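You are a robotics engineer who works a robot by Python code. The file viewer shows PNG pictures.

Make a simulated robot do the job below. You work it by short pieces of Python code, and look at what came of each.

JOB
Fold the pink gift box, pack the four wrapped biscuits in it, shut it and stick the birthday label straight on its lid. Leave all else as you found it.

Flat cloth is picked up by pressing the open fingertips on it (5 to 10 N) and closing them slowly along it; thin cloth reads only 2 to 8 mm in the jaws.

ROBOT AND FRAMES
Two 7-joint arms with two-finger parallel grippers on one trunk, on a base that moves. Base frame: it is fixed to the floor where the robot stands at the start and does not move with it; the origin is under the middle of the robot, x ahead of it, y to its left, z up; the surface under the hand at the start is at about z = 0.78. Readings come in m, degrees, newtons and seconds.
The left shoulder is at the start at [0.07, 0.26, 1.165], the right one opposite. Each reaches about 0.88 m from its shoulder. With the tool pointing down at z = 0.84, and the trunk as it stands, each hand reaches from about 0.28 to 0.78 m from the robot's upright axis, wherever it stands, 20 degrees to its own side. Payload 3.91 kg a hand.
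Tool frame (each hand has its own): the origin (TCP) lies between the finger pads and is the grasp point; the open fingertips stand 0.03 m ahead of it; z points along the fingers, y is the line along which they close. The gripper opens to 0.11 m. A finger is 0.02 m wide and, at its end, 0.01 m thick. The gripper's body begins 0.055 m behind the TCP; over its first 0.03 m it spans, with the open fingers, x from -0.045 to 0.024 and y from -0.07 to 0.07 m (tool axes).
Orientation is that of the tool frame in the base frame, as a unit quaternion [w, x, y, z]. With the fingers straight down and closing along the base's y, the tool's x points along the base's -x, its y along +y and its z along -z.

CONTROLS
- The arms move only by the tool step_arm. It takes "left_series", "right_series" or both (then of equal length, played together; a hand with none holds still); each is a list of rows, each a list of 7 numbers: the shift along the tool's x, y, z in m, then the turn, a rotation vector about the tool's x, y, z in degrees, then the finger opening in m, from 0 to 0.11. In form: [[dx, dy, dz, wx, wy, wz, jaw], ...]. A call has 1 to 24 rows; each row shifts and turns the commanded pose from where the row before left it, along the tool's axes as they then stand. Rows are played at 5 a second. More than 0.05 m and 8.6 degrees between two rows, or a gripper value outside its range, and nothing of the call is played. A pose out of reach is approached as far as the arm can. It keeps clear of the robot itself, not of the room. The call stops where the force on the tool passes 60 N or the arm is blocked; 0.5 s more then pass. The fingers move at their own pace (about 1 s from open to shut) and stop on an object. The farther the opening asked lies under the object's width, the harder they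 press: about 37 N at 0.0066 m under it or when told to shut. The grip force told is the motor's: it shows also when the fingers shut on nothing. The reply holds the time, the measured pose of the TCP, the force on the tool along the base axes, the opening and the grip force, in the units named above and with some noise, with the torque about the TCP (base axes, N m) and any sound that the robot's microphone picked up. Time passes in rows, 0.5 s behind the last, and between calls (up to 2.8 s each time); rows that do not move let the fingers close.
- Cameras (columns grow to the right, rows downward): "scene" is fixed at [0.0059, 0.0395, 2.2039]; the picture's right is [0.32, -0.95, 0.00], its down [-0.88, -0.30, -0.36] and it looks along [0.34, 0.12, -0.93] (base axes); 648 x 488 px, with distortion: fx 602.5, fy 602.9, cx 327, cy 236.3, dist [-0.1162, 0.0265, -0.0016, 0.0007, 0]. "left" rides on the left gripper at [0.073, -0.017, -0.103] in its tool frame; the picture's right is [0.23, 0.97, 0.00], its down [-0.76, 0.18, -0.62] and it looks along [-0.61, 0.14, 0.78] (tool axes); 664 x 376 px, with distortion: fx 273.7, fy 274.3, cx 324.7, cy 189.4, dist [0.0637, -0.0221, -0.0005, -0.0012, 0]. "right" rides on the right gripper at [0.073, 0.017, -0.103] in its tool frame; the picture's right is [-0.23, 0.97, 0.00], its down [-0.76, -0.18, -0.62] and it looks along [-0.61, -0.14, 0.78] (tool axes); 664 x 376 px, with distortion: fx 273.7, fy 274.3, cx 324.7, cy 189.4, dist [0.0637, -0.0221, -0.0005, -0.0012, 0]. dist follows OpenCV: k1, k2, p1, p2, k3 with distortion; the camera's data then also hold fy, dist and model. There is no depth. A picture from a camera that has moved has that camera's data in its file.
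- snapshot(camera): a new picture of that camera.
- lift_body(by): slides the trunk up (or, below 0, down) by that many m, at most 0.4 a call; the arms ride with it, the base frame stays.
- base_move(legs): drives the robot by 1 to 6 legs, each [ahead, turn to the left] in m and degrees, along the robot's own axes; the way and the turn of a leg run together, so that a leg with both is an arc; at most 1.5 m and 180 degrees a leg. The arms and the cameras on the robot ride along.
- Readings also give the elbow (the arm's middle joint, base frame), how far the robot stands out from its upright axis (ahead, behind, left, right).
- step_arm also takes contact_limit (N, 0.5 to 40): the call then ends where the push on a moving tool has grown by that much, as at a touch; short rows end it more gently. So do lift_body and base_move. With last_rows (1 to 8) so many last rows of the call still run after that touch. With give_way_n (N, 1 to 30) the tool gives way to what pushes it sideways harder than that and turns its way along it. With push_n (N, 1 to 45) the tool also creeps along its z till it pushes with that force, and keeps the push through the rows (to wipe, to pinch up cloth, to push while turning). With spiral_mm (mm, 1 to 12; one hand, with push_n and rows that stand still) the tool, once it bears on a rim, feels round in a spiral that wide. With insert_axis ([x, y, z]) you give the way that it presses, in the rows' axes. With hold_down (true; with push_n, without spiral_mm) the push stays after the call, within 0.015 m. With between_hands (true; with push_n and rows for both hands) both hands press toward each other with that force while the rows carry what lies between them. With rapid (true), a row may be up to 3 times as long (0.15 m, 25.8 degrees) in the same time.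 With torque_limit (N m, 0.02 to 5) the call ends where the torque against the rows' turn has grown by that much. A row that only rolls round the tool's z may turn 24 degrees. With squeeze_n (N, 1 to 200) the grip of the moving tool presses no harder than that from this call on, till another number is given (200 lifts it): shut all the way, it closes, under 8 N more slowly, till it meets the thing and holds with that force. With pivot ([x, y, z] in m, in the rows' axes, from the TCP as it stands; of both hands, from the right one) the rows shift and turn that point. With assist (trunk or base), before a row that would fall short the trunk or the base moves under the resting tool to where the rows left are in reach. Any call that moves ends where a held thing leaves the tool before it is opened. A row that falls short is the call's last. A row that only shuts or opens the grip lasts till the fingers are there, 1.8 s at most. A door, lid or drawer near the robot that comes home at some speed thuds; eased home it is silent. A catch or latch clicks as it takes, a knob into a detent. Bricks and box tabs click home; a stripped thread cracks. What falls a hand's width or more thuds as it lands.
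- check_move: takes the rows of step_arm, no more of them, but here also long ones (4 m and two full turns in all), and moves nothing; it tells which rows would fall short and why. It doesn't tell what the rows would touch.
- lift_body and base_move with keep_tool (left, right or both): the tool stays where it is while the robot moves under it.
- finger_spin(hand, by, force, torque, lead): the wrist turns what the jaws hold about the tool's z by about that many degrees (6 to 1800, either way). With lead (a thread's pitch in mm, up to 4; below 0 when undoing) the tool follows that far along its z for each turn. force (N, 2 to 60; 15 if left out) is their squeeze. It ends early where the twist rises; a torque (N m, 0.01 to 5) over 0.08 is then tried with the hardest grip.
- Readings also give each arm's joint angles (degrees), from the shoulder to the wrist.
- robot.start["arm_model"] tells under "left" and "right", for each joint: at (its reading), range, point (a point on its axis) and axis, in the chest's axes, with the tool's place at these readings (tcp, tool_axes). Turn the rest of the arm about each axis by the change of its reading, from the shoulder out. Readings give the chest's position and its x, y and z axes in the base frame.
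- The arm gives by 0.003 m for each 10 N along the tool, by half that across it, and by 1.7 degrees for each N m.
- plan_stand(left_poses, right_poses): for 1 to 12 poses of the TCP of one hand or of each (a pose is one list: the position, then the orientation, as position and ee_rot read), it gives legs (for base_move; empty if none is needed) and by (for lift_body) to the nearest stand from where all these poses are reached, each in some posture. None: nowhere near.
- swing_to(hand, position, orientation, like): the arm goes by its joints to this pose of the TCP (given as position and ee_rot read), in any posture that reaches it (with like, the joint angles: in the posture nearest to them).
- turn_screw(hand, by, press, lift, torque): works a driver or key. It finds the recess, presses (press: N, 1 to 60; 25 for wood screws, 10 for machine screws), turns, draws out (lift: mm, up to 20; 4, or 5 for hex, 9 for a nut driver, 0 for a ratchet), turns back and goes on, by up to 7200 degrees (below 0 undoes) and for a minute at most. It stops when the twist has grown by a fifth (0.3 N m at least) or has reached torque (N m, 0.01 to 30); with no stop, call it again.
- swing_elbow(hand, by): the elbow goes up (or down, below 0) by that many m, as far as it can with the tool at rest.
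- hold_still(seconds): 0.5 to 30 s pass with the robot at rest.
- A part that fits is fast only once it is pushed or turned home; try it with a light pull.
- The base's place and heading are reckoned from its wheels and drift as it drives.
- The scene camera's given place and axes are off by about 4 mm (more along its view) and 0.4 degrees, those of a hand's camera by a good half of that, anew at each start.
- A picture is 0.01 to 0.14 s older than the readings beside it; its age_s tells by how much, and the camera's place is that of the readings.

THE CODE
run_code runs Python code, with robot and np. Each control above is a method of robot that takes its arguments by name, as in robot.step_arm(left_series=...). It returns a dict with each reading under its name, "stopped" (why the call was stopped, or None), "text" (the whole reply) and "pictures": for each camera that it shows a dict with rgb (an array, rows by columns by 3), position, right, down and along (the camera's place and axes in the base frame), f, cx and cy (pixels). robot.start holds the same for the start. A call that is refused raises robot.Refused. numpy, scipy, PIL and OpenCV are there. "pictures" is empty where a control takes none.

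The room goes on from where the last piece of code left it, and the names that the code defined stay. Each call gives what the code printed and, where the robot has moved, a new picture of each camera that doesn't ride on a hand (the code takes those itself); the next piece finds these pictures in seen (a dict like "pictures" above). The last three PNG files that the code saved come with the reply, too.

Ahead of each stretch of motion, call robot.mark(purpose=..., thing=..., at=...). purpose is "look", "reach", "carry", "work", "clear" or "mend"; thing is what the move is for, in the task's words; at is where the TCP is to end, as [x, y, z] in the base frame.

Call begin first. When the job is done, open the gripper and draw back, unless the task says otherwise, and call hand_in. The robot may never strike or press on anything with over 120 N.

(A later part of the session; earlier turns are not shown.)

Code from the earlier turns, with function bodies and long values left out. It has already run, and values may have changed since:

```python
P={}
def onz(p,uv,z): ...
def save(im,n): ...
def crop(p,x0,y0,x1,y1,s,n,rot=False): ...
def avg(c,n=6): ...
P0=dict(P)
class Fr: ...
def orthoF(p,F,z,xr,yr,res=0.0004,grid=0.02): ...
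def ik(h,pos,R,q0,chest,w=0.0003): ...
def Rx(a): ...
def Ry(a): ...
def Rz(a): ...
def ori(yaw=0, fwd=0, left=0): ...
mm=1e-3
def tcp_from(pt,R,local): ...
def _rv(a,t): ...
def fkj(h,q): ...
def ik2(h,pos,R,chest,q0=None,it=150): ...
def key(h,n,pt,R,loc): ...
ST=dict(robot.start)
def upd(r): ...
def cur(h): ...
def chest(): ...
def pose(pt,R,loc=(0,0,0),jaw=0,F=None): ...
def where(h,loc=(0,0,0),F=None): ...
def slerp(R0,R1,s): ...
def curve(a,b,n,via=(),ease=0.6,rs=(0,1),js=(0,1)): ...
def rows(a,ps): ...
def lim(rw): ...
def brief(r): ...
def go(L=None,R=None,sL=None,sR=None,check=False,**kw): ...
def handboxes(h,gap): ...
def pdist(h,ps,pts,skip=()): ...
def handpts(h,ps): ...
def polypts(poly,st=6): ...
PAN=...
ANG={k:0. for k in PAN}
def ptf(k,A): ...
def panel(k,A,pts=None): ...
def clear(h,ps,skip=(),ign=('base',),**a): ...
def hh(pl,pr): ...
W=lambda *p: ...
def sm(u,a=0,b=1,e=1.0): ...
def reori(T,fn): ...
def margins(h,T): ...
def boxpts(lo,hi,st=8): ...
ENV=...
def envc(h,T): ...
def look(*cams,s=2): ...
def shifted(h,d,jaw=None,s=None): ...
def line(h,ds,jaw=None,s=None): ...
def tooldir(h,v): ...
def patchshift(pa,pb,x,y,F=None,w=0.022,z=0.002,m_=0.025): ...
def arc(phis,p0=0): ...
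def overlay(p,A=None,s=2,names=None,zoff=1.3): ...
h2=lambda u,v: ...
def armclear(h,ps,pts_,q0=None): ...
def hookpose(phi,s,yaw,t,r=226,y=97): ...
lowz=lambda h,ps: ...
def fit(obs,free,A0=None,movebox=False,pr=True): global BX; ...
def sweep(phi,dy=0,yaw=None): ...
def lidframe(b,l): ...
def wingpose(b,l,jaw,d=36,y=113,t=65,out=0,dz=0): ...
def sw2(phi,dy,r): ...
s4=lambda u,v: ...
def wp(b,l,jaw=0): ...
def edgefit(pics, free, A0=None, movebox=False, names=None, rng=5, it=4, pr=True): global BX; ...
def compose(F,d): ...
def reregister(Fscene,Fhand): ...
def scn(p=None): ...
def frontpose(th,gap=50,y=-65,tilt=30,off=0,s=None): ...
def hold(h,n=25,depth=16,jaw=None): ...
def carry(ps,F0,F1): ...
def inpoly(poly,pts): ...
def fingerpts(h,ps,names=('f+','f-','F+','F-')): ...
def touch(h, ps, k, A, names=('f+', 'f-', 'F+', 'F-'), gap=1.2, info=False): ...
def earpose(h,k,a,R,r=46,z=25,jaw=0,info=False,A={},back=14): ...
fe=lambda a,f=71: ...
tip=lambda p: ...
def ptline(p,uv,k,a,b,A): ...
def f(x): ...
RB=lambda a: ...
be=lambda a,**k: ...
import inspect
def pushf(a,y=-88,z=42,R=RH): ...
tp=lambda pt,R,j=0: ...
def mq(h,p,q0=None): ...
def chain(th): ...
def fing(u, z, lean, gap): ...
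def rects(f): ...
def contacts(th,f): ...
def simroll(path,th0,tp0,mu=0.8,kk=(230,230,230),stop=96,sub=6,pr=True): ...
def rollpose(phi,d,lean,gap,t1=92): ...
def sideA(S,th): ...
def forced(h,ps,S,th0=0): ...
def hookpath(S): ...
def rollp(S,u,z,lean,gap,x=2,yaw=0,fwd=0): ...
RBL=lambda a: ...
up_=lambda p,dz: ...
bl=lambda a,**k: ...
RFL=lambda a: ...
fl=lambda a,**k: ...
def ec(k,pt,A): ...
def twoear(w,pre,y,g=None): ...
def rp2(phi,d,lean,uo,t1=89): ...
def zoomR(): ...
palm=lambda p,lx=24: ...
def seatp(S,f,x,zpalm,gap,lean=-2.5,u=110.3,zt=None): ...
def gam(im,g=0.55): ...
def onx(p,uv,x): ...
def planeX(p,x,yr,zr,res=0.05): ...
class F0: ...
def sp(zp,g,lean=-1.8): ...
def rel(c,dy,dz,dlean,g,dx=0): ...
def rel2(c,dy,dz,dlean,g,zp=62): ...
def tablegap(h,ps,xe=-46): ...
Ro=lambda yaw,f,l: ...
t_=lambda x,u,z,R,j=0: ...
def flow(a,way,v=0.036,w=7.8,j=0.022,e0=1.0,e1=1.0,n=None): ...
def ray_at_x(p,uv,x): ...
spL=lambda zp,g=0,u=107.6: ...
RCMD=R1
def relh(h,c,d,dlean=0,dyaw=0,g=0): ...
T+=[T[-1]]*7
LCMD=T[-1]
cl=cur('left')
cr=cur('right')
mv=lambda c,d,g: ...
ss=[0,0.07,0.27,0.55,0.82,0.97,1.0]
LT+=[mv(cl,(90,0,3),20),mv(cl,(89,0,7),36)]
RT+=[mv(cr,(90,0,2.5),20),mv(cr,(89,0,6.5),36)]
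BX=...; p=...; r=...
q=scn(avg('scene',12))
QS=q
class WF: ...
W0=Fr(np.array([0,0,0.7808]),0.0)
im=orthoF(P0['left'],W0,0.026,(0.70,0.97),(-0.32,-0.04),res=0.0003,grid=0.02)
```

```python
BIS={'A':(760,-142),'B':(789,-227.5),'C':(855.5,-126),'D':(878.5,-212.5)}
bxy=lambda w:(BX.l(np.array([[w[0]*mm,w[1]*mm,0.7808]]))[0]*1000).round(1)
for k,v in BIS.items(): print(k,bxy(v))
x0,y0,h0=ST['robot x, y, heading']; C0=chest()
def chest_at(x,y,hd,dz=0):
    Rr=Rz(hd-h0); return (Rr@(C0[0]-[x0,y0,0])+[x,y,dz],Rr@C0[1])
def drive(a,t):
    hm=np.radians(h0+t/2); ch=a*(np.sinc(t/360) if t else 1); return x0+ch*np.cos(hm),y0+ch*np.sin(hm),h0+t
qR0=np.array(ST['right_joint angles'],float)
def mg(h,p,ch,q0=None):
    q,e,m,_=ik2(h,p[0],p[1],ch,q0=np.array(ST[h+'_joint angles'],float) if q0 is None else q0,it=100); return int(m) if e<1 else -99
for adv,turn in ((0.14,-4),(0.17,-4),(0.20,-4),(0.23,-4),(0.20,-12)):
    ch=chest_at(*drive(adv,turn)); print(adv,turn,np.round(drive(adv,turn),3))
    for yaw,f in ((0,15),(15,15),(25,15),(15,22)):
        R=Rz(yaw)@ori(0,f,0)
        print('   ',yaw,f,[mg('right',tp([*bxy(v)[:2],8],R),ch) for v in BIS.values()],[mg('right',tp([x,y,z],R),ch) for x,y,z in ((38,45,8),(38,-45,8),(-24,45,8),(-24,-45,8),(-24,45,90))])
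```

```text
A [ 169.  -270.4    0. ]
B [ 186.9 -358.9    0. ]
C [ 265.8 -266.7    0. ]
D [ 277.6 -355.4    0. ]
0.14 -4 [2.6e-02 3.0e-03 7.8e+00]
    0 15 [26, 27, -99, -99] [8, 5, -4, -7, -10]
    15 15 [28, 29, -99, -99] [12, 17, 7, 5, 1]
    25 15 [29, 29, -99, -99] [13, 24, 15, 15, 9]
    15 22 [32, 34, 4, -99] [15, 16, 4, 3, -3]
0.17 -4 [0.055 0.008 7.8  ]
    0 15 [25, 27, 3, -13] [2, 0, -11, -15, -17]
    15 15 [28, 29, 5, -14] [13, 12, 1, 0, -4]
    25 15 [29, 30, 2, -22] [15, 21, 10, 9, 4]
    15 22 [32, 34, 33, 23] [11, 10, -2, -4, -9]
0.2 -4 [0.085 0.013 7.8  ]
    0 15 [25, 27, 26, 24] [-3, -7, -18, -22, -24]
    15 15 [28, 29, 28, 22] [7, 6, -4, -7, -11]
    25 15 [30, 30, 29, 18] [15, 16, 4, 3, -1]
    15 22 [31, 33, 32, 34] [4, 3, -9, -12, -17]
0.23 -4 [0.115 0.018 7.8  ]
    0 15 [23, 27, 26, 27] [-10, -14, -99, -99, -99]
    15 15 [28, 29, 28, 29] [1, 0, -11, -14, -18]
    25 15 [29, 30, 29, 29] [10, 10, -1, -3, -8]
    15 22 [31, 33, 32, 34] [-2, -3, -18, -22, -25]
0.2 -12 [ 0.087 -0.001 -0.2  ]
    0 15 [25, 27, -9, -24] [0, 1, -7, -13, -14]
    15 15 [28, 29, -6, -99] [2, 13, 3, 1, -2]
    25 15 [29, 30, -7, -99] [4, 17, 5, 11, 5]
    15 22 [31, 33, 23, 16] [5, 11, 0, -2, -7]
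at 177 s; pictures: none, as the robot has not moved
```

```python
for adv,turn in ((0.16,-4),(0.175,-4),(0.19,-4),(0.175,-8),(0.175,0)):
    ch=chest_at(*drive(adv,turn)); print(adv,turn,np.round(drive(adv,turn),3))
    for yaw,f in ((10,0),(25,0),(25,5)):
        R=Rz(yaw)@ori(0,f,0)
        print('    front',yaw,f,[mg('right',tp([*bxy(BIS[k])[:2],8],R),ch) for k in 'AB'],[mg('right',tp([x,y,z],R),ch) for x,y,z in ((-25,45,8),(-25,-45,8),(-25,45,90))])
    for yaw,f in ((10,20),(20,20),(25,20),(20,24)):
        R=Rz(yaw)@ori(0,f,0)
        print('    back ',yaw,f,[mg('right',tp([*bxy(BIS[k])[:2],z],R),ch) for k in 'CD' for z in (8,70)],[mg('right',tp([x,y,z],R),ch) for x,y,z in ((36,45,8),(36,-45,8),(25,45,90),(25,-45,90))])
```

```text
0.16 -4 [4.6e-02 6.0e-03 7.8e+00]
    front 10 0 [18, -1] [8, 5, 3]
    front 25 0 [18, -1] [8, 17, 9]
    front 25 5 [23, 21] [11, 15, 11]
    back  10 20 [21, 28, 1, 13] [9, 7, 0, -1]
    back  20 20 [19, 27, -3, 9] [16, 17, 8, 8]
    back  25 20 [16, 25, -7, 6] [17, 22, 13, 13]
    back  20 24 [31, 32, 17, 27] [17, 16, 6, 6]
0.175 -4 [0.06  0.009 7.8  ]
    front 10 0 [19, 14] [5, 2, 0]
    front 25 0 [20, 14] [9, 14, 10]
    front 25 5 [23, 23] [11, 12, 8]
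    back  10 20 [31, 28, 21, 28] [6, 4, -3, -5]
    back  20 20 [31, 29, 16, 25] [15, 14, 5, 5]
    back  25 20 [30, 30, 13, 22] [17, 19, 10, 10]
    back  20 24 [35, 31, 29, 33] [14, 13, 3, 3]
0.19 -4 [0.075 0.011 7.8  ]
    front 10 0 [20, 19] [2, 0, -2]
    front 25 0 [21, 19] [10, 12, 9]
    front 25 5 [24, 23] [11, 9, 6]
    back  10 20 [30, 28, 32, 28] [3, 0, -6, -8]
    back  20 20 [32, 29, 30, 30] [12, 11, 2, 1]
    back  25 20 [32, 30, 28, 30] [16, 16, 7, 7]
    back  20 24 [35, 31, 36, 32] [11, 10, 0, 0]
0.175 -8 [6.1e-02 3.0e-03 3.8e+00]
    front 10 0 [15, -3] [3, 6, 4]
    front 25 0 [15, -3] [3, 16, 4]
    front 25 5 [23, 20] [6, 15, 6]
    back  10 20 [16, 25, -2, 10] [8, 8, 1, -1]
    back  20 20 [14, 24, -7, 7] [11, 17, 9, 8]
    back  25 20 [11, 22, -12, 3] [12, 23, 12, 13]
    back  20 24 [29, 32, 14, 25] [12, 17, 8, 7]
0.175 0 [ 0.059  0.015 11.8  ]
    front 10 0 [20, 19] [1, 0, -3]
    front 25 0 [21, 19] [12, 11, 8]
    front 25 5 [24, 23] [9, 9, 5]
    back  10 20 [30, 28, 33, 28] [1, 0, -7, -9]
    back  20 20 [32, 29, 30, 29] [10, 11, 1, 1]
    back  25 20 [33, 29, 28, 30] [15, 16, 6, 7]
    back  20 24 [35, 32, 37, 32] [9, 10, 0, 0]
at 177 s; pictures: none, as the robot has not moved
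```

```python
ADV,TURN=0.175,-3.0
xs_,ys_,hs_=drive(ADV,TURN)
def before(p):  # pose now that becomes p after the drive
    Rr=Rz(h0-hs_); return (Rr@(p[0]-[xs_,ys_,0])+[x0,y0,0],Rr@p[1],p[2])
RF_=Rz(22)@ori(0,4,0); RBK=Rz(22)@ori(0,20,0)
hovA=tp([*(bxy(BIS['A'])[:2]-[8,0]),108],Rz(30)@ori(0,4,0),70)
waitL=tp([45,240,165],Rz(-15)@ori(0,10,0),36)
cl=cur('left'); cr=cur('right')
LT=flow(cl,[tp([14,111,62],ori(0,38,0),36),tp([-8,117,96],Rz(-3)@ori(0,31,0),36),tp([-60,170,140],Rz(-8)@ori(0,20,0),36),before(waitL)],n=9)
RT=flow(cr,[tp([22,-108,58],ori(0,38,0),36),tp([10,-114,92],Rz(6)@ori(0,30,0),40),tp([-4,-180,112],Rz(20)@ori(0,16,0),56),before(hovA)],n=9)
for a,b in zip(LT,RT): print(tip(a),clear('left',a)[0],tip(b),clear('right',b)[0])
print(envc('right',RT),margins('right',RT),margins('left',LT))
ch=chest_at(xs_,ys_,hs_)
q,e,m,J=ik2('left',waitL[0],waitL[1],ch,q0=np.array(ST['left_joint angles'],float)); a,b=J[3],J[4]; pts_=ENV['card']
t=np.clip((pts_-a)@(b-a)/((b-a)@(b-a)),0,1); print('left forearm to card',np.linalg.norm(pts_-a-t[:,None]*(b-a),axis=1).min()*1000-55,envc('left',[waitL]),clear('left',waitL),m)
print('hands',hh(waitL,tp([-25,45,90],RF_,66)),hh(waitL,tp([36,45,8],RBK,66)))
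r=go(L=LT,R=RT,check=True)
```

```text
[ 21. 111.  42.] (12.4, 'f-', 'inL') [  28. -107.   35.] (12.9, 'f-', 'sideR')
[  8. 112.  75.] (11.2, 'f-', 'topL') [  20. -108.   65.] (14.7, 'f-', 'sideR')
[-13. 120. 102.] (32.0, 'f-', 'topL') [  11. -113.   89.] (22.3, 'f+', 'topR')
[-35. 140. 123.] (53.9, 'f-', 'sideL') [   6. -126.  101.] (31.4, 'f+', 'topR')
[-58. 167. 139.] (76.4, 'f-', 'sideL') [   0. -153.  109.] (41.4, 'f+', 'sideR')
[-81. 192. 149.] (101.1, 'f-', 'sideL') [  -4. -180.  112.] (57.5, 'f+', 'sideR')
[-106.  218.  158.] (127.3, 'f-', 'sideL') [  -5. -205.  112.] (71.8, 'f+', 'sideR')
[-131.  245.  164.] (156.5, 'f-', 'sideL') [  -4. -231.  110.] (89.8, 'f+', 'sideR')
[-145.  259.  165.] (171.9, 'f-', 'sideL') [  -2. -244.  108.] (99.9, 'f+', 'sideR')
(35.2, 'disp', 8) ([22, 16, 16, 20, 24, 25, 24, 22, 20], array([ 104.,   20., -125.,   67.,  -63.,   23.,  111.])) ([28, 22, 19, 21, 22, 22, 23, 22, 21], array([ 117.,   34., -122.,  107.,  -62.,    9.,  145.]))
left forearm to card 295.75448792278115 (153.5, 'card', 0) [(89.7, 'f-', 'wingL'), (124.8, 'body', 'lid')] 21.972767947364318
hands (np.float64(69.1), 'body') (np.float64(104.2), 'body')
left_series 9 (np.float64(0.0378), np.float64(6.26))
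right_series 9 (np.float64(0.0309), np.float64(7.04))
every row is in reach
at 177 s; pictures: scene
```

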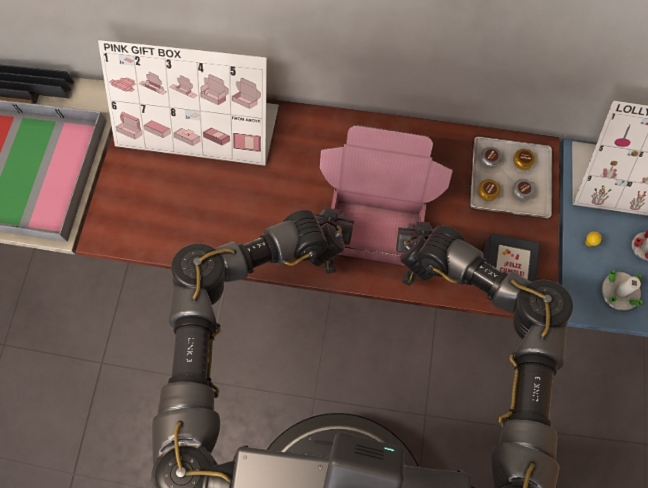

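```python
waitL=tp([70,222,140],Rz(-15)@ori(0,10,0),36)
LT=flow(cl,[tp([14,111,62],ori(0,38,0),36),tp([-8,117,96],Rz(-3)@ori(0,31,0),36),tp([-55,165,125],Rz(-8)@ori(0,20,0),36),before(waitL)],n=9)
print(clear('left',waitL),hh(waitL,tp([-25,45,90],RF_,66)),lim(rows(cl,LT)))
robot.mark(purpose='clear',thing='pink gift box',at=[float(v) for v in RT[-1][0]])
r=go(L=LT,R=RT)
robot.mark(purpose='reach',thing='wrapped biscuit (near left on the tray)',at=[float(v) for v in hovA[0]])
r=upd(robot.base_move(legs=[[ADV,TURN]])); brief(r); print(ST['robot x, y, heading'],tip(cur('right')),tip(hovA))
look('right','left')
save(overlay(P['left'],{}),'left.png')
q=scn(); save(overlay(q,{},s=4)[400:1300,950:2000],'b.png')
```

```text
[(52.8, 'f-', 'wingL'), (85.6, 'body', 'lid')] (np.float64(59.6), 'body') (np.float64(0.034), np.float64(5.78))
t 179.0 stopped None
left joints allow a turn about the tool's z of: [320.0, -30.0] | right joints allow a turn about the tool's z of: [70.0, -290.0]
  left tcp [-123.3  243.3  166.1] F [ 0.3 -0.2  0. ] T [ 0.02  0.02 -0.02] gap 0.0363 grip 0.0 q [ 107   33 -109   99  -71    5  140]
  right tcp [  -1.8 -244.9  136.9] F [-0.2 -0.3  0.6] T [-0.   -0.02 -0.05] gap 0.0703 grip 0.0 q [ 102   21 -115   64  -72   18  106]
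t 180.9 stopped None
  left tcp [ 67.2 222.3 163.5] F [ 1.  -0.9 -0.2] T [ 0.01 -0.03 -0.01] gap 0.0363 grip 0.0 q [ 106   32 -109   99  -71    5  140]
  right tcp [ 161.9 -271.1  135. ] F [-0.1  0.3  0.1] T [0.02 0.06 0.  ] gap 0.0703 grip 0.0 q [ 102   21 -115   64  -72   18  106]
[0.0587, 0.0108, 8.7] [ 164. -270.  105.] [ 161. -270.  108.]
at 181 s; pictures: scene, right.png, left.png, b.png
```

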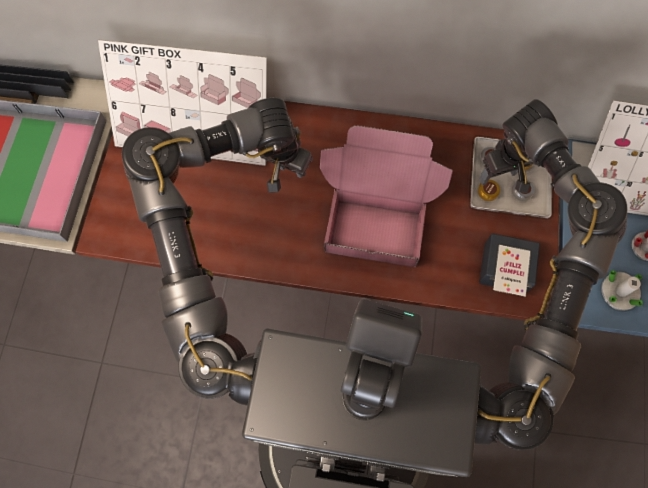

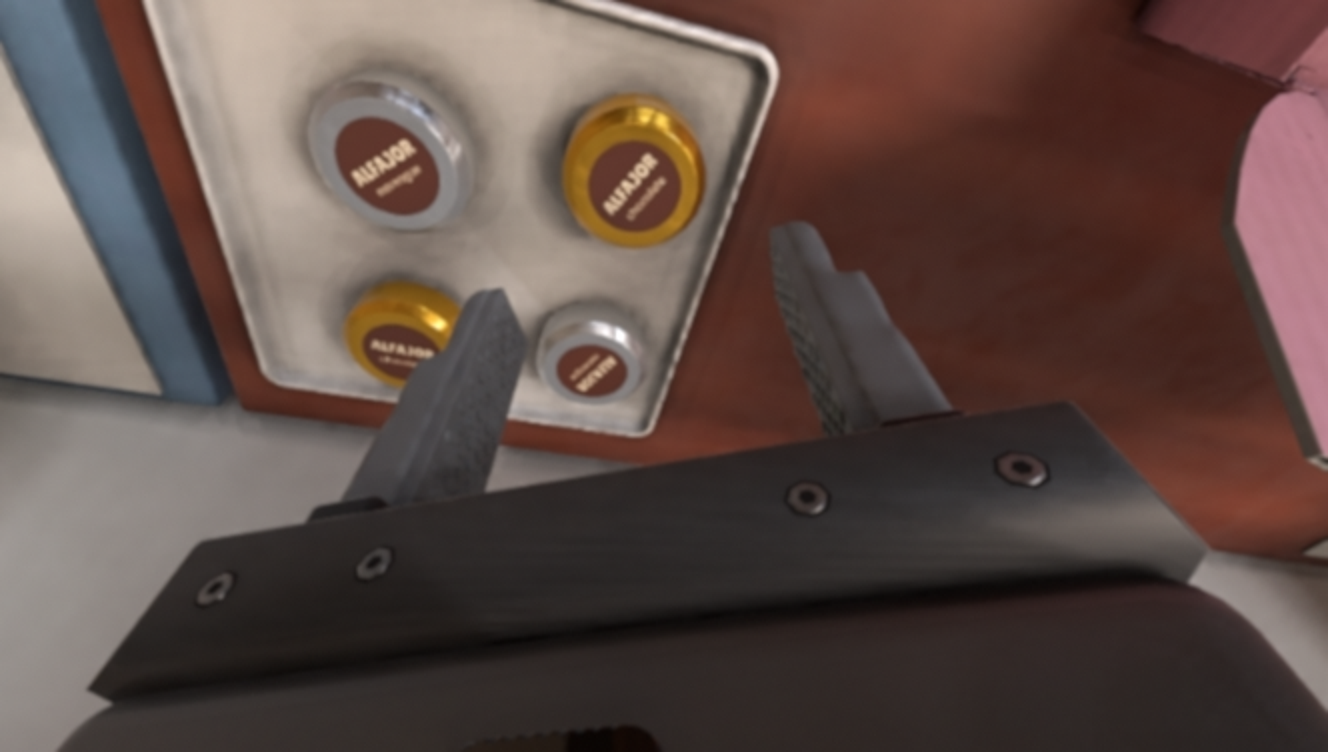

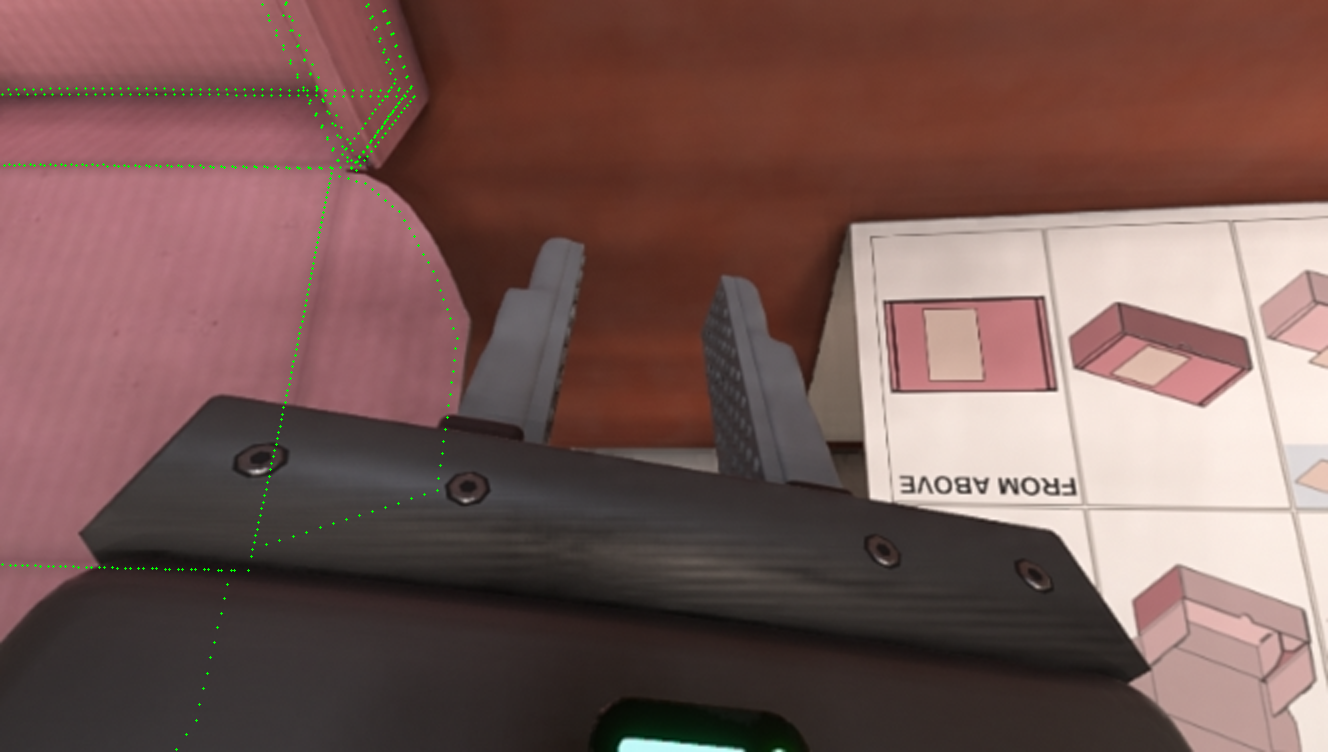

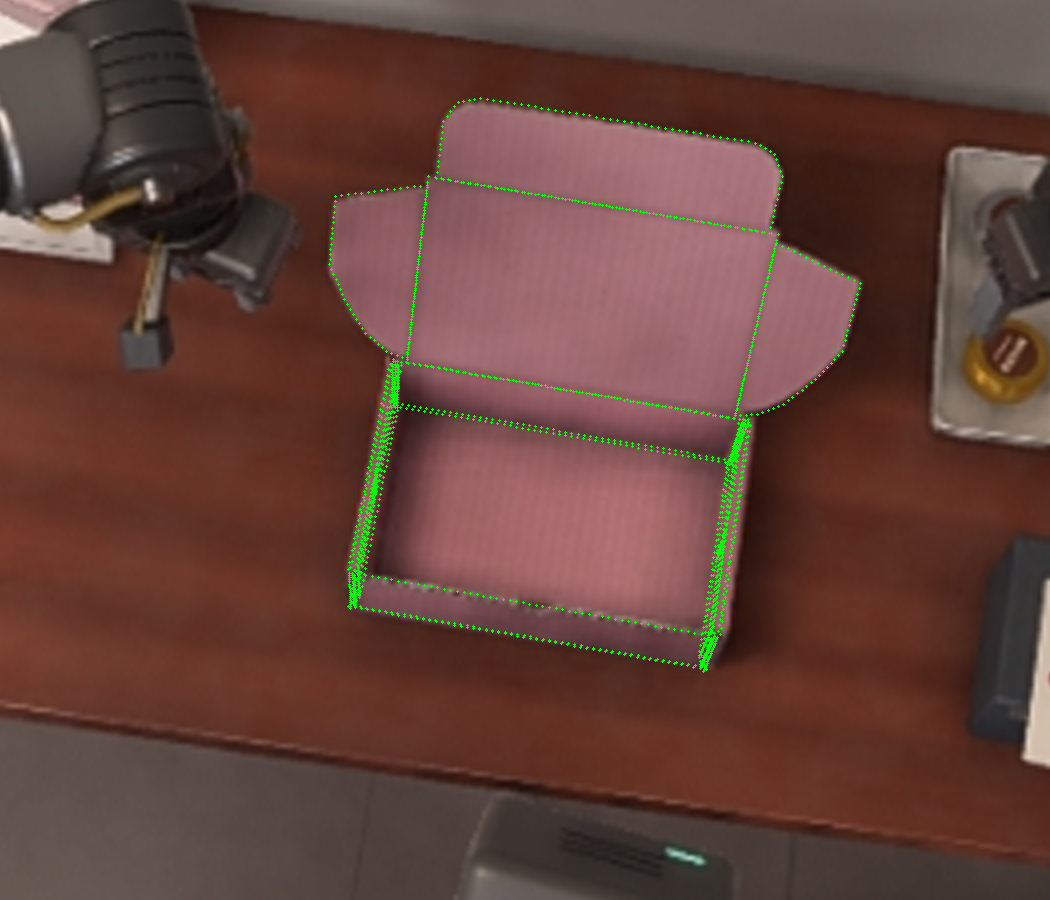

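```python
pr_=avg('right',10); pl=avg('left',14); CARDP=pl; PTRAY=pr_
save(orthoF(pr_,BX,0.026,(0.10,0.34),(-0.44,-0.20),res=0.00028,grid=0.02),'a.png')
save(orthoF(QS,BX,0.026,(0.10,0.34),(-0.44,-0.20),res=0.00028,grid=0.02),'b.png')
crop(pl,425,105,665,265,5,'c.png')
obsL=[(pl,h2(429,97),'sideL',(73.5,112,-1.2)),(pl,h2(378,166),'sideL',(73.5,176,-1.2)),(pl,h2(470,322),'wingL',(199,155))]
obsR=[(pr_,h2(1140,33),'sideR',(73.5,-112,-1.2)),(pr_,h2(1284,82),'sideR',(73.5,-176,-1.2)),(pr_,h2(1228,230),'wingR',(199,-155,0)),(pr_,h2(1314,460),'wingR',(249,-155,0))]
for p,uv,k,pt in obsL+obsR:
    X=panel(k,ANG,np.array([[pt[0],pt[1],pt[2] if len(pt)>2 else 1.3]],float))[0]
    print(k,pt,((BX.l(onz(p,uv,X[2]))[0]-BX.l(X[None])[0])*1000).round(1))
```

```text
sideL (73.5, 112, -1.2) [-0.2  4.6  0. ]
sideL (73.5, 176, -1.2) [-1.8  6.5  0. ]
wingL (199, 155) [-7.1  6.4  0. ]
sideR (73.5, -112, -1.2) [4.3 5.3 0. ]
sideR (73.5, -176, -1.2) [4.3 2.5 0. ]
wingR (199, -155, 0) [2.8 1.4 0. ]
wingR (249, -155, 0) [4.1 6.8 0. ]
at 181 s; pictures: a.png, b.png, c.png
```

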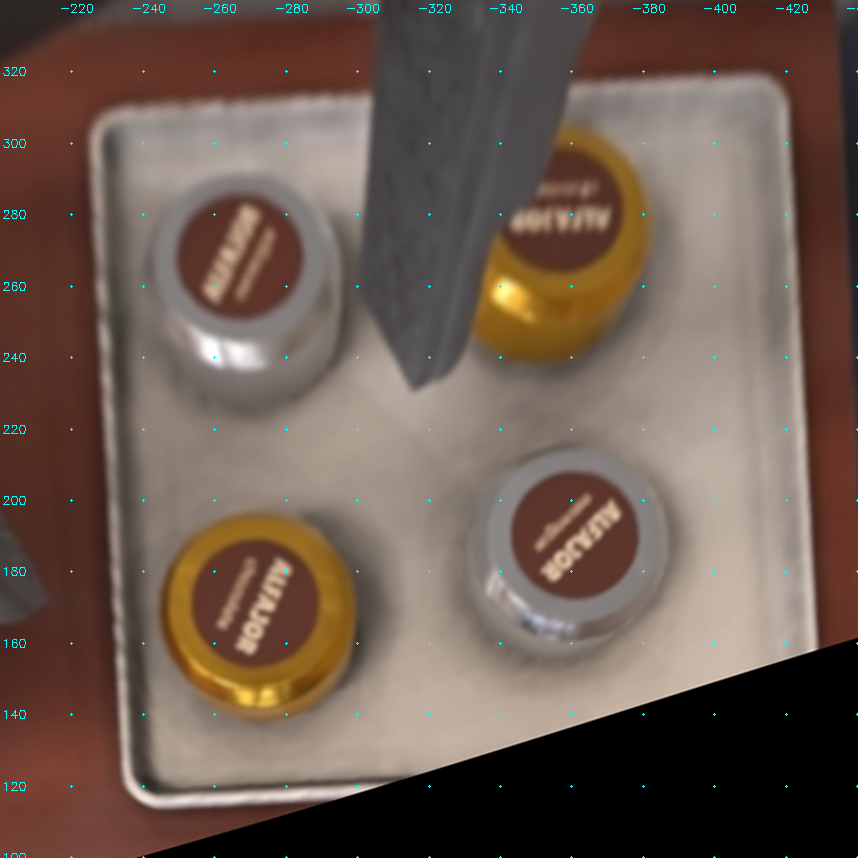

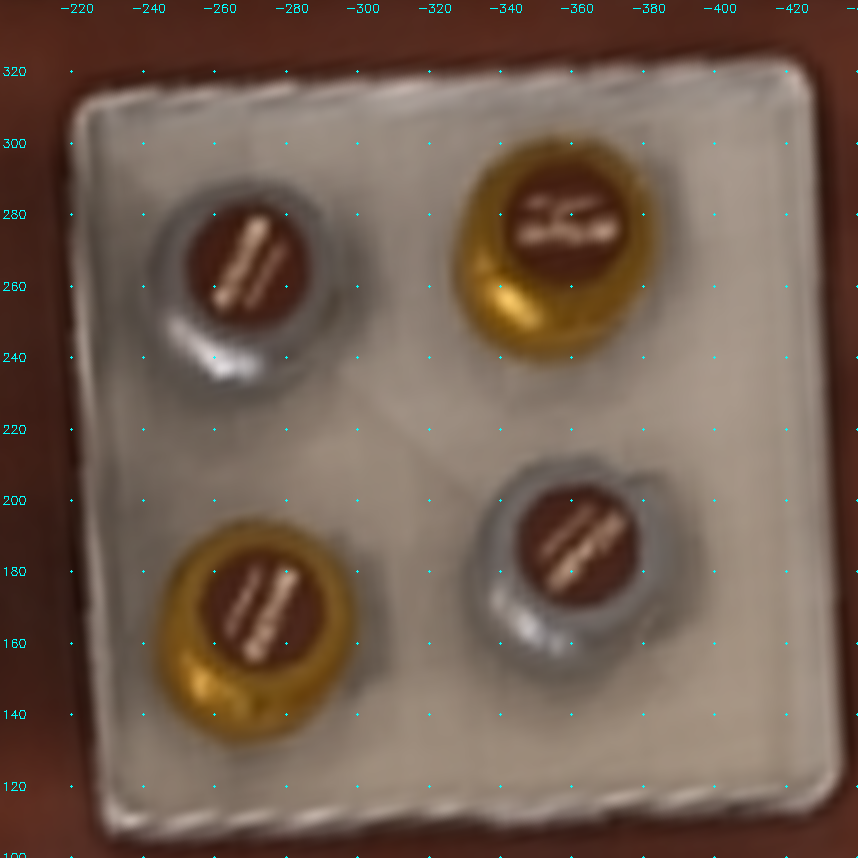

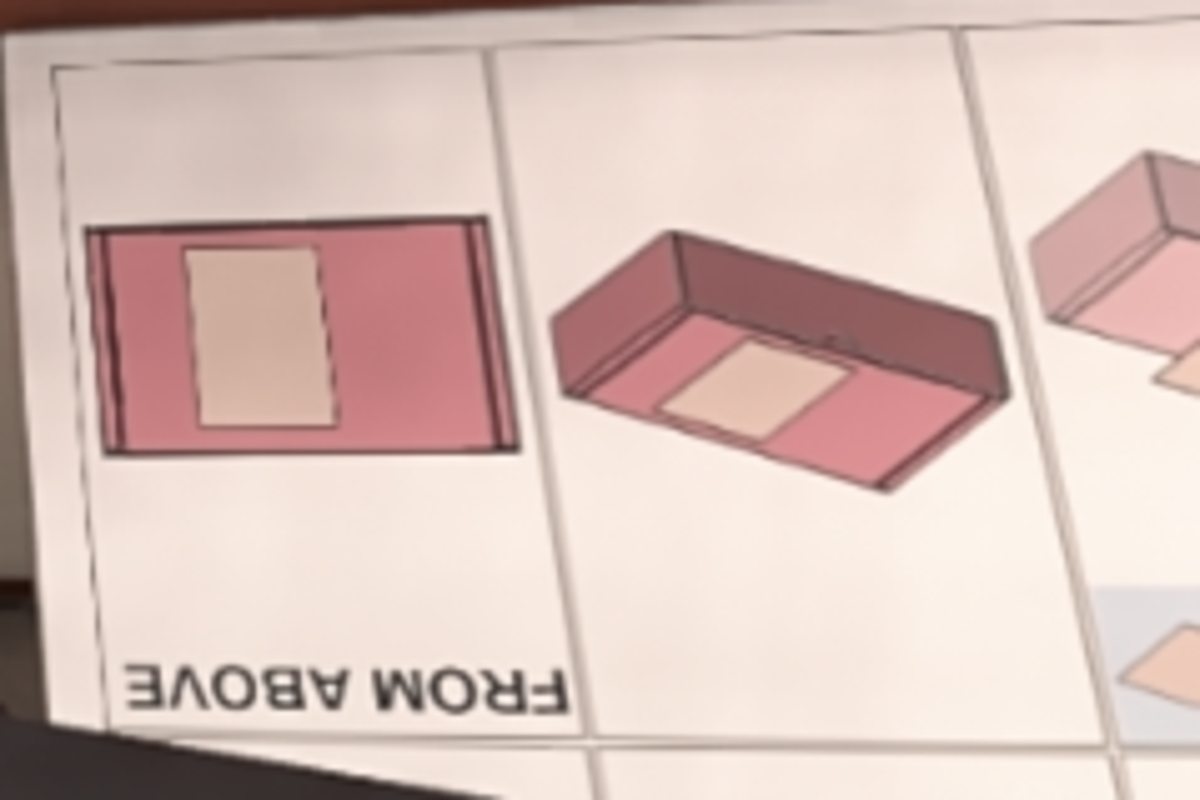

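```python
BW={k:BX.w(np.array([[x,y,0]])*mm)[0] for k,(x,y) in dict(A=(170.7,-271.8),B=(190,-360.5),C=(267.5,-267.3),D=(280.5,-356)).items()}
Bs=BX; BX=Fr(BX.w([2*mm,4*mm,0]),BX.yaw+0.5); reregister(Bs,BX)
bp=lambda k:(BX.l(BW[k][None])[0]*1000)[:2]
for k,R in (('C',Rz(40)@ori(0,20,0)),('C',Rz(40)@ori(0,24,0)),('C',Rz(35)@ori(0,22,0)),('D',Rz(22)@ori(0,20,0)),('B',Rz(22)@ori(0,4,0)),('A',Rz(40)@ori(0,4,0))): print(k,mq('right',tp([*bp(k),8],R)))
RA=Rz(40)@ori(0,4,0); a=bp('A')+[0.6,-0.8]
c=cur('right'); T=flow(c,[tp([a[0]-1.5,a[1],55],RA,64),tp([*a,7.5],RA,64)],v=0.032,e0=1,e1=2)
print([tuple(tip(t)) for t in T])
robot.mark(purpose='reach',thing='wrapped biscuit (near left on the tray)',at=[float(v) for v in T[-1][0]])
r=go(R=T); print(where('right',(0,0,30)))
look('right')
```

```text
C (27, array([  86.,   13., -120.,   30.,  -48.,   28.,   84.]))
C (35, array([  85.,   18., -112.,   38.,  -47.,   20.,   82.]))
C (34, array([  86.,   17., -113.,   38.,  -49.,   18.,   87.]))
D (21, array([  86.,   16., -126.,   25.,  -45.,   30.,   97.]))
B (21, array([  91.,   21., -123.,   45.,  -62.,   22.,   99.]))
A (23, array([  93.,   18., -121.,   57.,  -61.,   18.,   95.]))
[(np.float64(162.0), np.float64(-276.0), np.float64(91.0)), (np.float64(165.0), np.float64(-278.0), np.float64(63.0)), (np.float64(166.0), np.float64(-278.0), np.float64(36.0)), (np.float64(167.0), np.float64(-278.0), np.float64(15.0)), (np.float64(167.0), np.float64(-278.0), np.float64(7.0))]
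t 182.4 stopped None
right joints allow a turn about the tool's z of: [100.0, -280.0]
  left tcp [ 65.3 218.6 165.4] F [-0.6 -0.  -0.7] T [-0.02 -0.01  0.01] gap 0.0363 grip 0.0 q [ 106   32 -109   99  -71    5  140]
  right tcp [ 166.3 -277.8   39.8] F [ 0.3 -0.9  0. ] T [ 0.02  0.01 -0.02] gap 0.0643 grip 0.0 q [  92   18 -119   54  -63   17   92]
[ 167.8 -276.5    9.9]
at 182 s; pictures: scene, right.png
```

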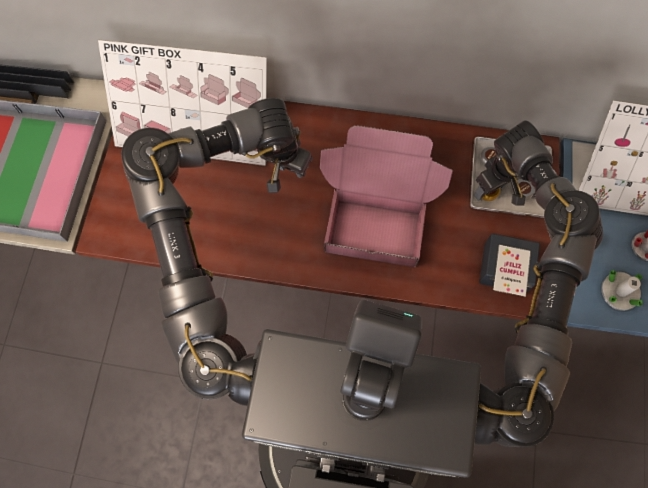

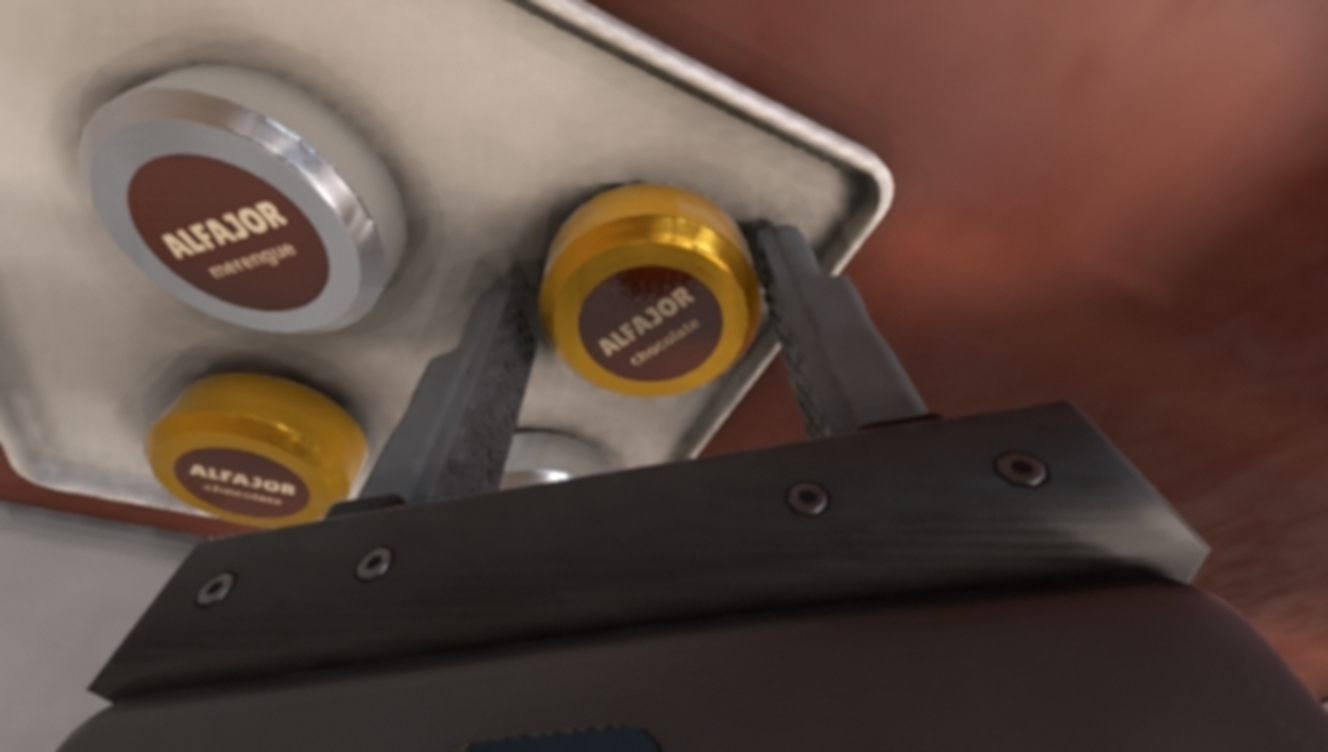

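```python
r=upd(robot.step_arm(right_series=[[0,0,0,0,0,0,0]],squeeze_n=13)); brief(r)
def carrypath(c,place,Rp,zp,mid):
    R0=BX.R.T@c[1]; t0=BX.l(c[0]+c[1][:,2]*.03)*1000; g=0
    way=[tp([t0[0]-3,t0[1]+1,t0[2]+28],R0,g)]
    n=len(mid)
    for i,m in enumerate(mid): way.append(tp(m,slerp(R0,Rp,(i+1)/n),g))
    way+=[tp([place[0],place[1],zp+30],Rp,g),tp([*place,zp],Rp,g)]
    return flow((c[0],c[1],0),way,v=0.043,e0=2,e1=2.5)
def bisclear(T,zoff=7):
    o=[]
    allp=np.vstack([panel(k,ANG) for k in PAN if k!='base']+[ENV['disp'],ENV['label']]); l=BX.l(allp)*1000
    for t in T:
        c=BX.l(t[0]+t[1][:,2]*.03)*1000; dr=np.linalg.norm(l[:,:2]-c[:2],axis=1)-28; dz=np.abs(l[:,2]-(c[2]-zoff+12))-12
        o.append(int(np.min(np.hypot(np.maximum(dr,0),np.maximum(dz,0)))))
    return o
c=cur('right'); z0=where('right',(0,0,30))[2]
T=carrypath(c,(-25,45),RF_,z0-1,[(105,-243,78),(28,-160,94),(-18,-50,96),(-25,28,78)])
print(len(T),lim(rows(c,T)),bisclear(T)); print([clear('right',(t[0],t[1],.054))[0] for t in T]); print(margins('right',T)[0],envc('right',T[3:]),min(hh(cur('left'),t)[0] for t in T))
rr=go(R=T,check=True)
```

```text
t 184.4 stopped None
right joints allow a turn about the tool's z of: [100.0, -280.0]
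  left tcp [ 65.3 218.7 165.3] F [-0.6  0.2  0.3] T [-0.   -0.01 -0.01] gap 0.0363 grip 0.1 q [ 106   32 -109   99  -71    5  140]
  right tcp [ 166.3 -277.8   39.5] F [ 0.2 -0.1  1.1] T [0.02 0.01 0.  ] gap 0.0529 grip 11.3 q [  92   18 -119   55  -63   17   92]
14 (np.float64(0.0456), np.float64(2.37)) [116, 109, 75, 51, 36, 34, 22, 23, 33, 28, 18, 16, 15, 15]
[(56.3, 'body', 'wingR'), (50.0, 'body', 'wingR'), (25.3, 'body', 'wingR'), (32.1, 'body', 'wingR'), (42.3, 'body', 'wingR'), (36.2, 'f+', 'sideR'), (29.2, 'f+', 'sideR'), (31.2, 'f-', 'sideR'), (33.4, 'f-', 'topR'), (35.9, 'f+', 'front'), (26.3, 'f+', 'front'), (19.1, 'F+', 'front'), (17.0, 'F+', 'front'), (16.4, 'F+', 'front')]
[22, 22, 22, 23, 23, 24, 22, 15, 10, 7, 5, 8, 10, 10] (53.4, 'tray', 0) 63.0
right_series 14 (np.float64(0.0456), np.float64(2.37))
every row is in reach
at 184 s; pictures: scene
```

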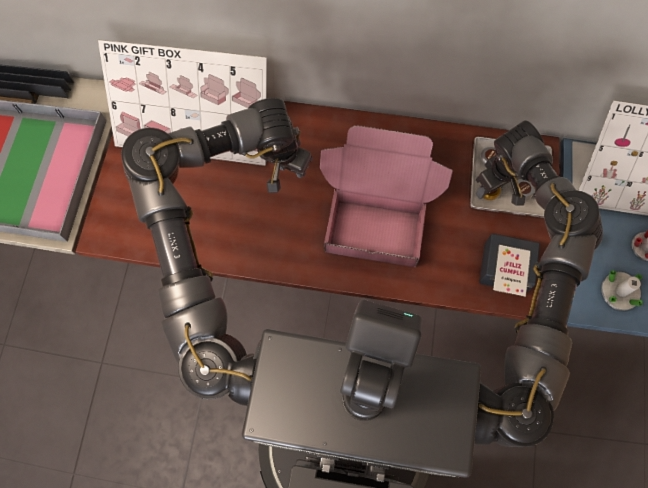

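```python
robot.mark(purpose='carry',thing='wrapped biscuit (into the box, front left)',at=[float(v) for v in T[-1][0]])
r=go(R=T); print(where('right',(0,0,30))); look('right'); save(overlay(P['right'],{},names=['base','back','inL','inR']),'right.png')
```

```text
t 187.5 stopped None
right joints allow a turn about the tool's z of: [10.0, -350.0]
  left tcp [ 65.  218.6 165.4] F [0.3 0.1 0.1] T [ 0.01 -0.02  0.02] gap 0.0363 grip 0.0 q [ 106   32 -109   99  -71    4  140]
  right tcp [-30.5  44.8  36. ] F [-1.3 -0.5 -0.1] T [-0.07  0.04  0.  ] gap 0.0528 grip 10.7 q [  92  -11 -111   82  -67    1  162]
[-28.7  45.6   6.1]
at 187 s; pictures: scene, right.png
```

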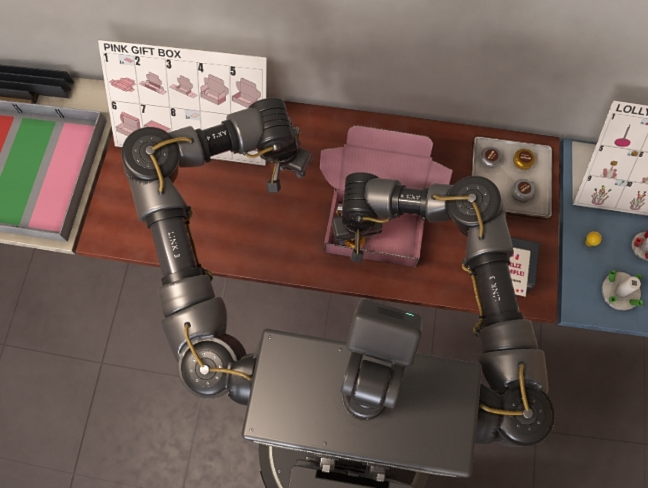

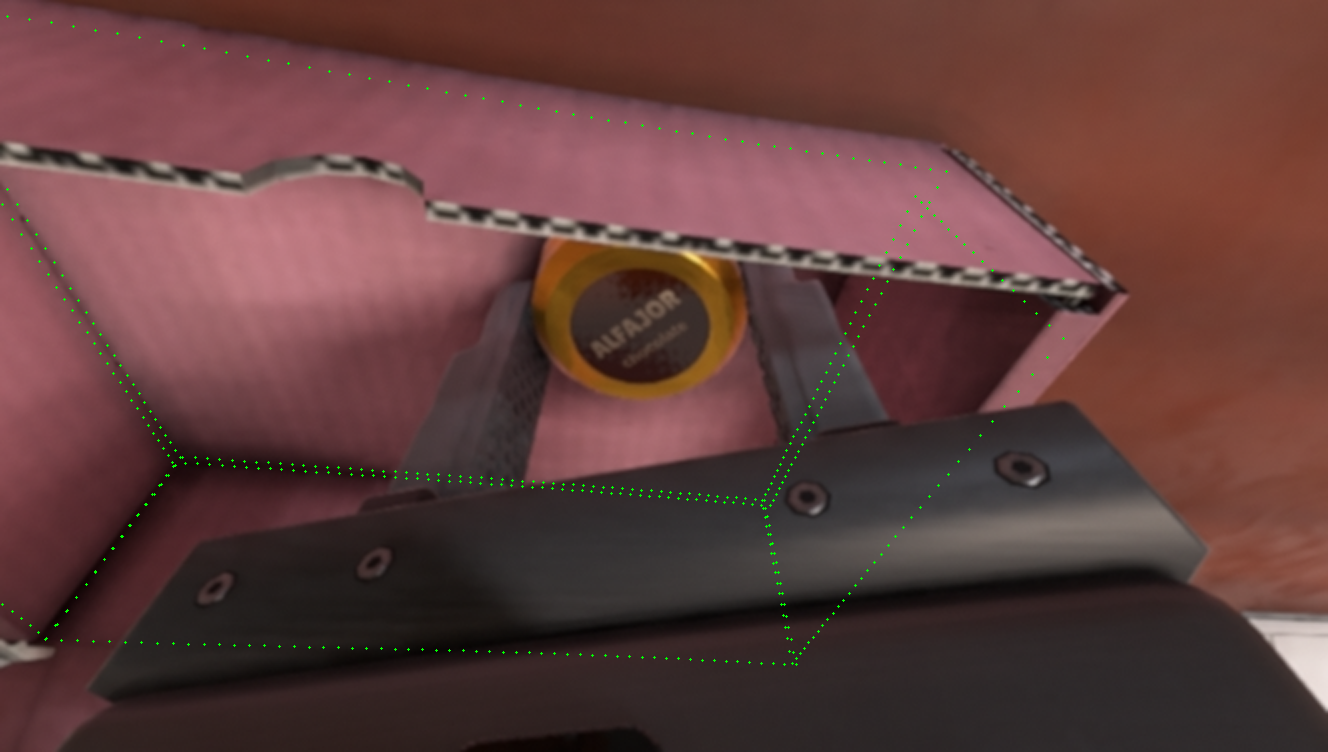

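```python
def fetchpath(c,k,Rk,mid,zend=8.5,g=72,hover=None,off=(0,0)):
    R0=BX.R.T@c[1]; t0=BX.l(c[0]+c[1][:,2]*.03)*1000; ax=-R0[:,2]; b=bp(k)+off; axk=-Rk[:,2]
    st=(c[0],c[1],0.064)
    way=[tp(t0+ax*32,R0,64)]; n=len(mid)
    for i,m in enumerate(mid): way.append(tp(m,slerp(R0,Rk,(i+1)/n),64+(g-64)*(i>=1)))
    e=np.array([*b,zend]); way.append(tp(e+axk*36,Rk,g))
    if not hover: way.append(tp(e,Rk,g))
    return [st,st]+flow(st,way,v=0.043,e0=1.5,e1=2.5)
c=cur('right'); c=(c[0],c[1],0.0)
T=fetchpath(c,'B',RF_,[(-22,25,80),(-10,-55,92),(35,-170,90),(135,-305,72)],g=74)
print(len(T),lim(rows(c,T))); print([clear('right',t)[0][0] for t in T]); print(margins('right',T)[0],envc('right',T[:-4]))
rr=go(R=T,sR=c,check=True)
if 'short' not in rr['text']:
    robot.mark(purpose='reach',thing='wrapped biscuit (near right on the tray)',at=[float(v) for v in T[-1][0]])
    r=go(R=T,sR=c); print(where('right',(0,0,30)),tip(T[-1])); look('right')
```

```text
18 (np.float64(0.0495), np.float64(0.04))
[10.9, 10.9, 10.3, 16.2, 31.6, 39.5, 26.2, 36.8, 25.1, 33.4, 40.7, 29.8, 48.6, 84.5, 131.0, 153.3, 153.6, 153.5]
[10, 10, 9, 7, 7, 7, 9, 12, 17, 22, 23, 22, 22, 21, 21, 20, 21, 22] (40.9, 'tray', 13)
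right_series 18 (np.float64(0.0495), np.float64(0.04))
every row is in reach
t 191.7 stopped None
right joints allow a turn about the tool's z of: [100.0, -290.0]
  left tcp [ 65.3 218.4 165.4] F [-0.5  0.4 -0.4] T [-0.02  0.01 -0.01] gap 0.0363 grip 0.1 q [ 107   32 -109   99  -71    5  140]
  right tcp [ 183.7 -366.6   40.8] F [-0.  -0.3 -0.3] T [-0.   -0.03 -0.02] gap 0.074 grip 0.1 q [  92   21 -126   46  -60   24  101]
[ 185.8 -365.9   10.9] [ 185. -366.    8.]
at 192 s; pictures: scene, right.png
```

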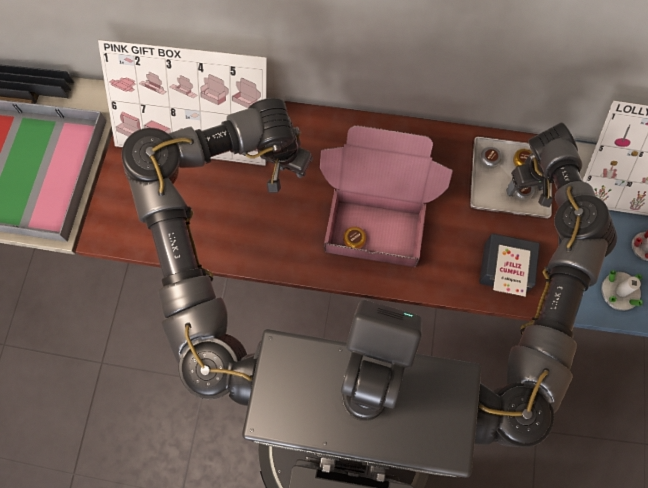

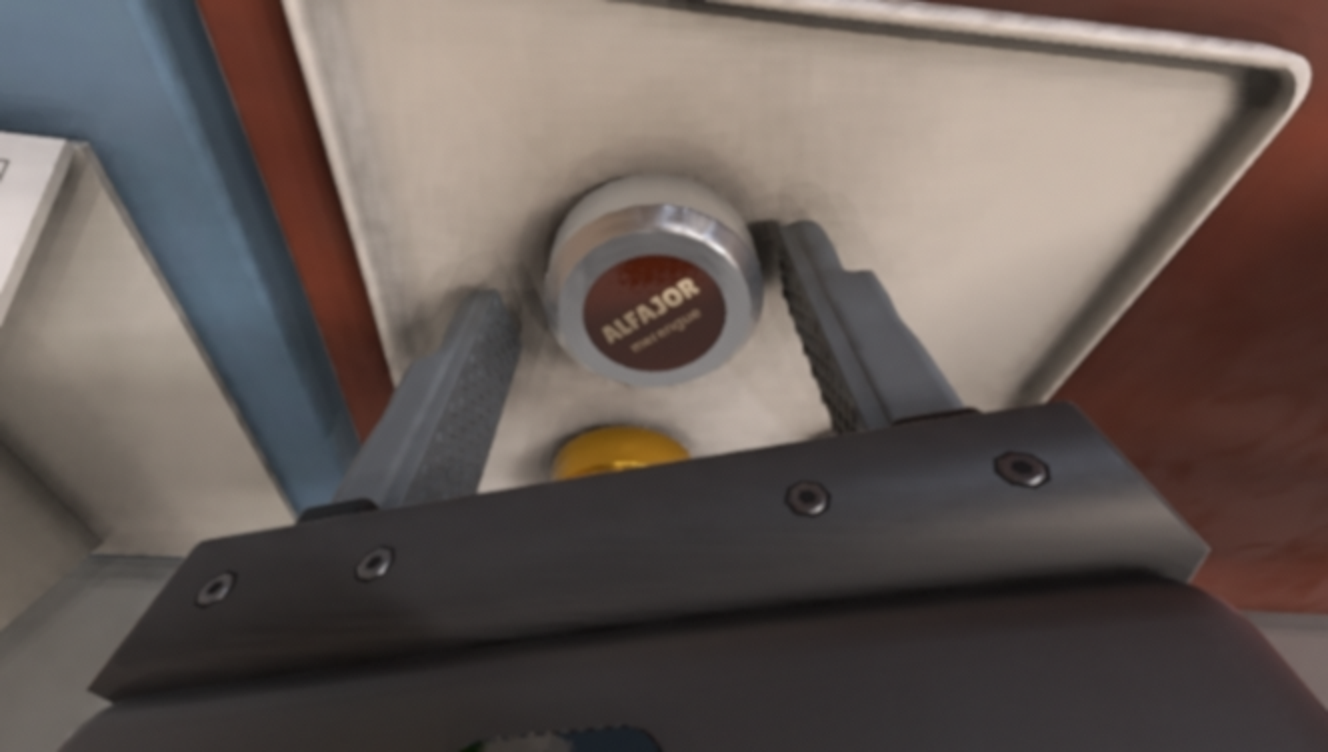

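```python
r=upd(robot.step_arm(right_series=[[0,0,0,0,0,0,0]],squeeze_n=13)); brief(r)
c=cur('right'); z0=where('right',(0,0,30))[2]
T=carrypath(c,(-24,-45),RF_,z0-1.5,[(125,-290,76),(45,-190,94),(-10,-105,97),(-23,-54,80)])
print(len(T),lim(rows(c,T)),bisclear(T)); print([clear('right',(t[0],t[1],.054))[0][0] for t in T]); print(margins('right',T)[0],envc('right',T[3:]))
if 0.048<c[2]<0.058 and min(bisclear(T))>10:
    robot.mark(purpose='carry',thing='wrapped biscuit (into the box, front right)',at=[float(v) for v in T[-1][0]])
    r=go(R=T); print(where('right',(0,0,30))); look('right')
```

```text
t 194.2 stopped None
right joints allow a turn about the tool's z of: [100.0, -290.0]
  left tcp [ 65.3 218.7 165.4] F [-0.1  0.   0.7] T [ 0.01 -0.04  0.01] gap 0.0363 grip 0.0 q [ 107   32 -109   99  -71    5  140]
  right tcp [ 183.8 -366.5   41.3] F [ 0.5  0.  -0.3] T [-0.   -0.02 -0.05] gap 0.053 grip 10.5 q [  92   21 -126   46  -60   24  101]
14 (np.float64(0.0491), np.float64(0.04)) [133, 127, 105, 77, 53, 41, 39, 34, 24, 23, 21, 17, 16, 16]
[152.4, 146.8, 111.2, 65.9, 34.7, 36.1, 47.3, 34.8, 31.0, 31.3, 20.1, 18.0, 17.0, 16.8]
[21, 20, 20, 21, 22, 22, 22, 19, 12, 7, 5, 6, 8, 9] (45.0, 'tray', 0)
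t 197.4 stopped None
right joints allow a turn about the tool's z of: [10.0, -350.0]
  left tcp [ 65.  218.5 165.4] F [ 0.9 -1.   0.8] T [-0.01  0.   -0.03] gap 0.0363 grip 0.1 q [ 106   32 -109   99  -71    4  140]
  right tcp [-25.8 -46.2  39.9] F [-0.3  1.3  3.7] T [ 0.02  0.02 -0.02] gap 0.053 grip 10.6 q [  92    3 -110   96  -69   -4  162]
[-23.8 -45.5  10. ]
at 197 s; pictures: scene, right.png
```

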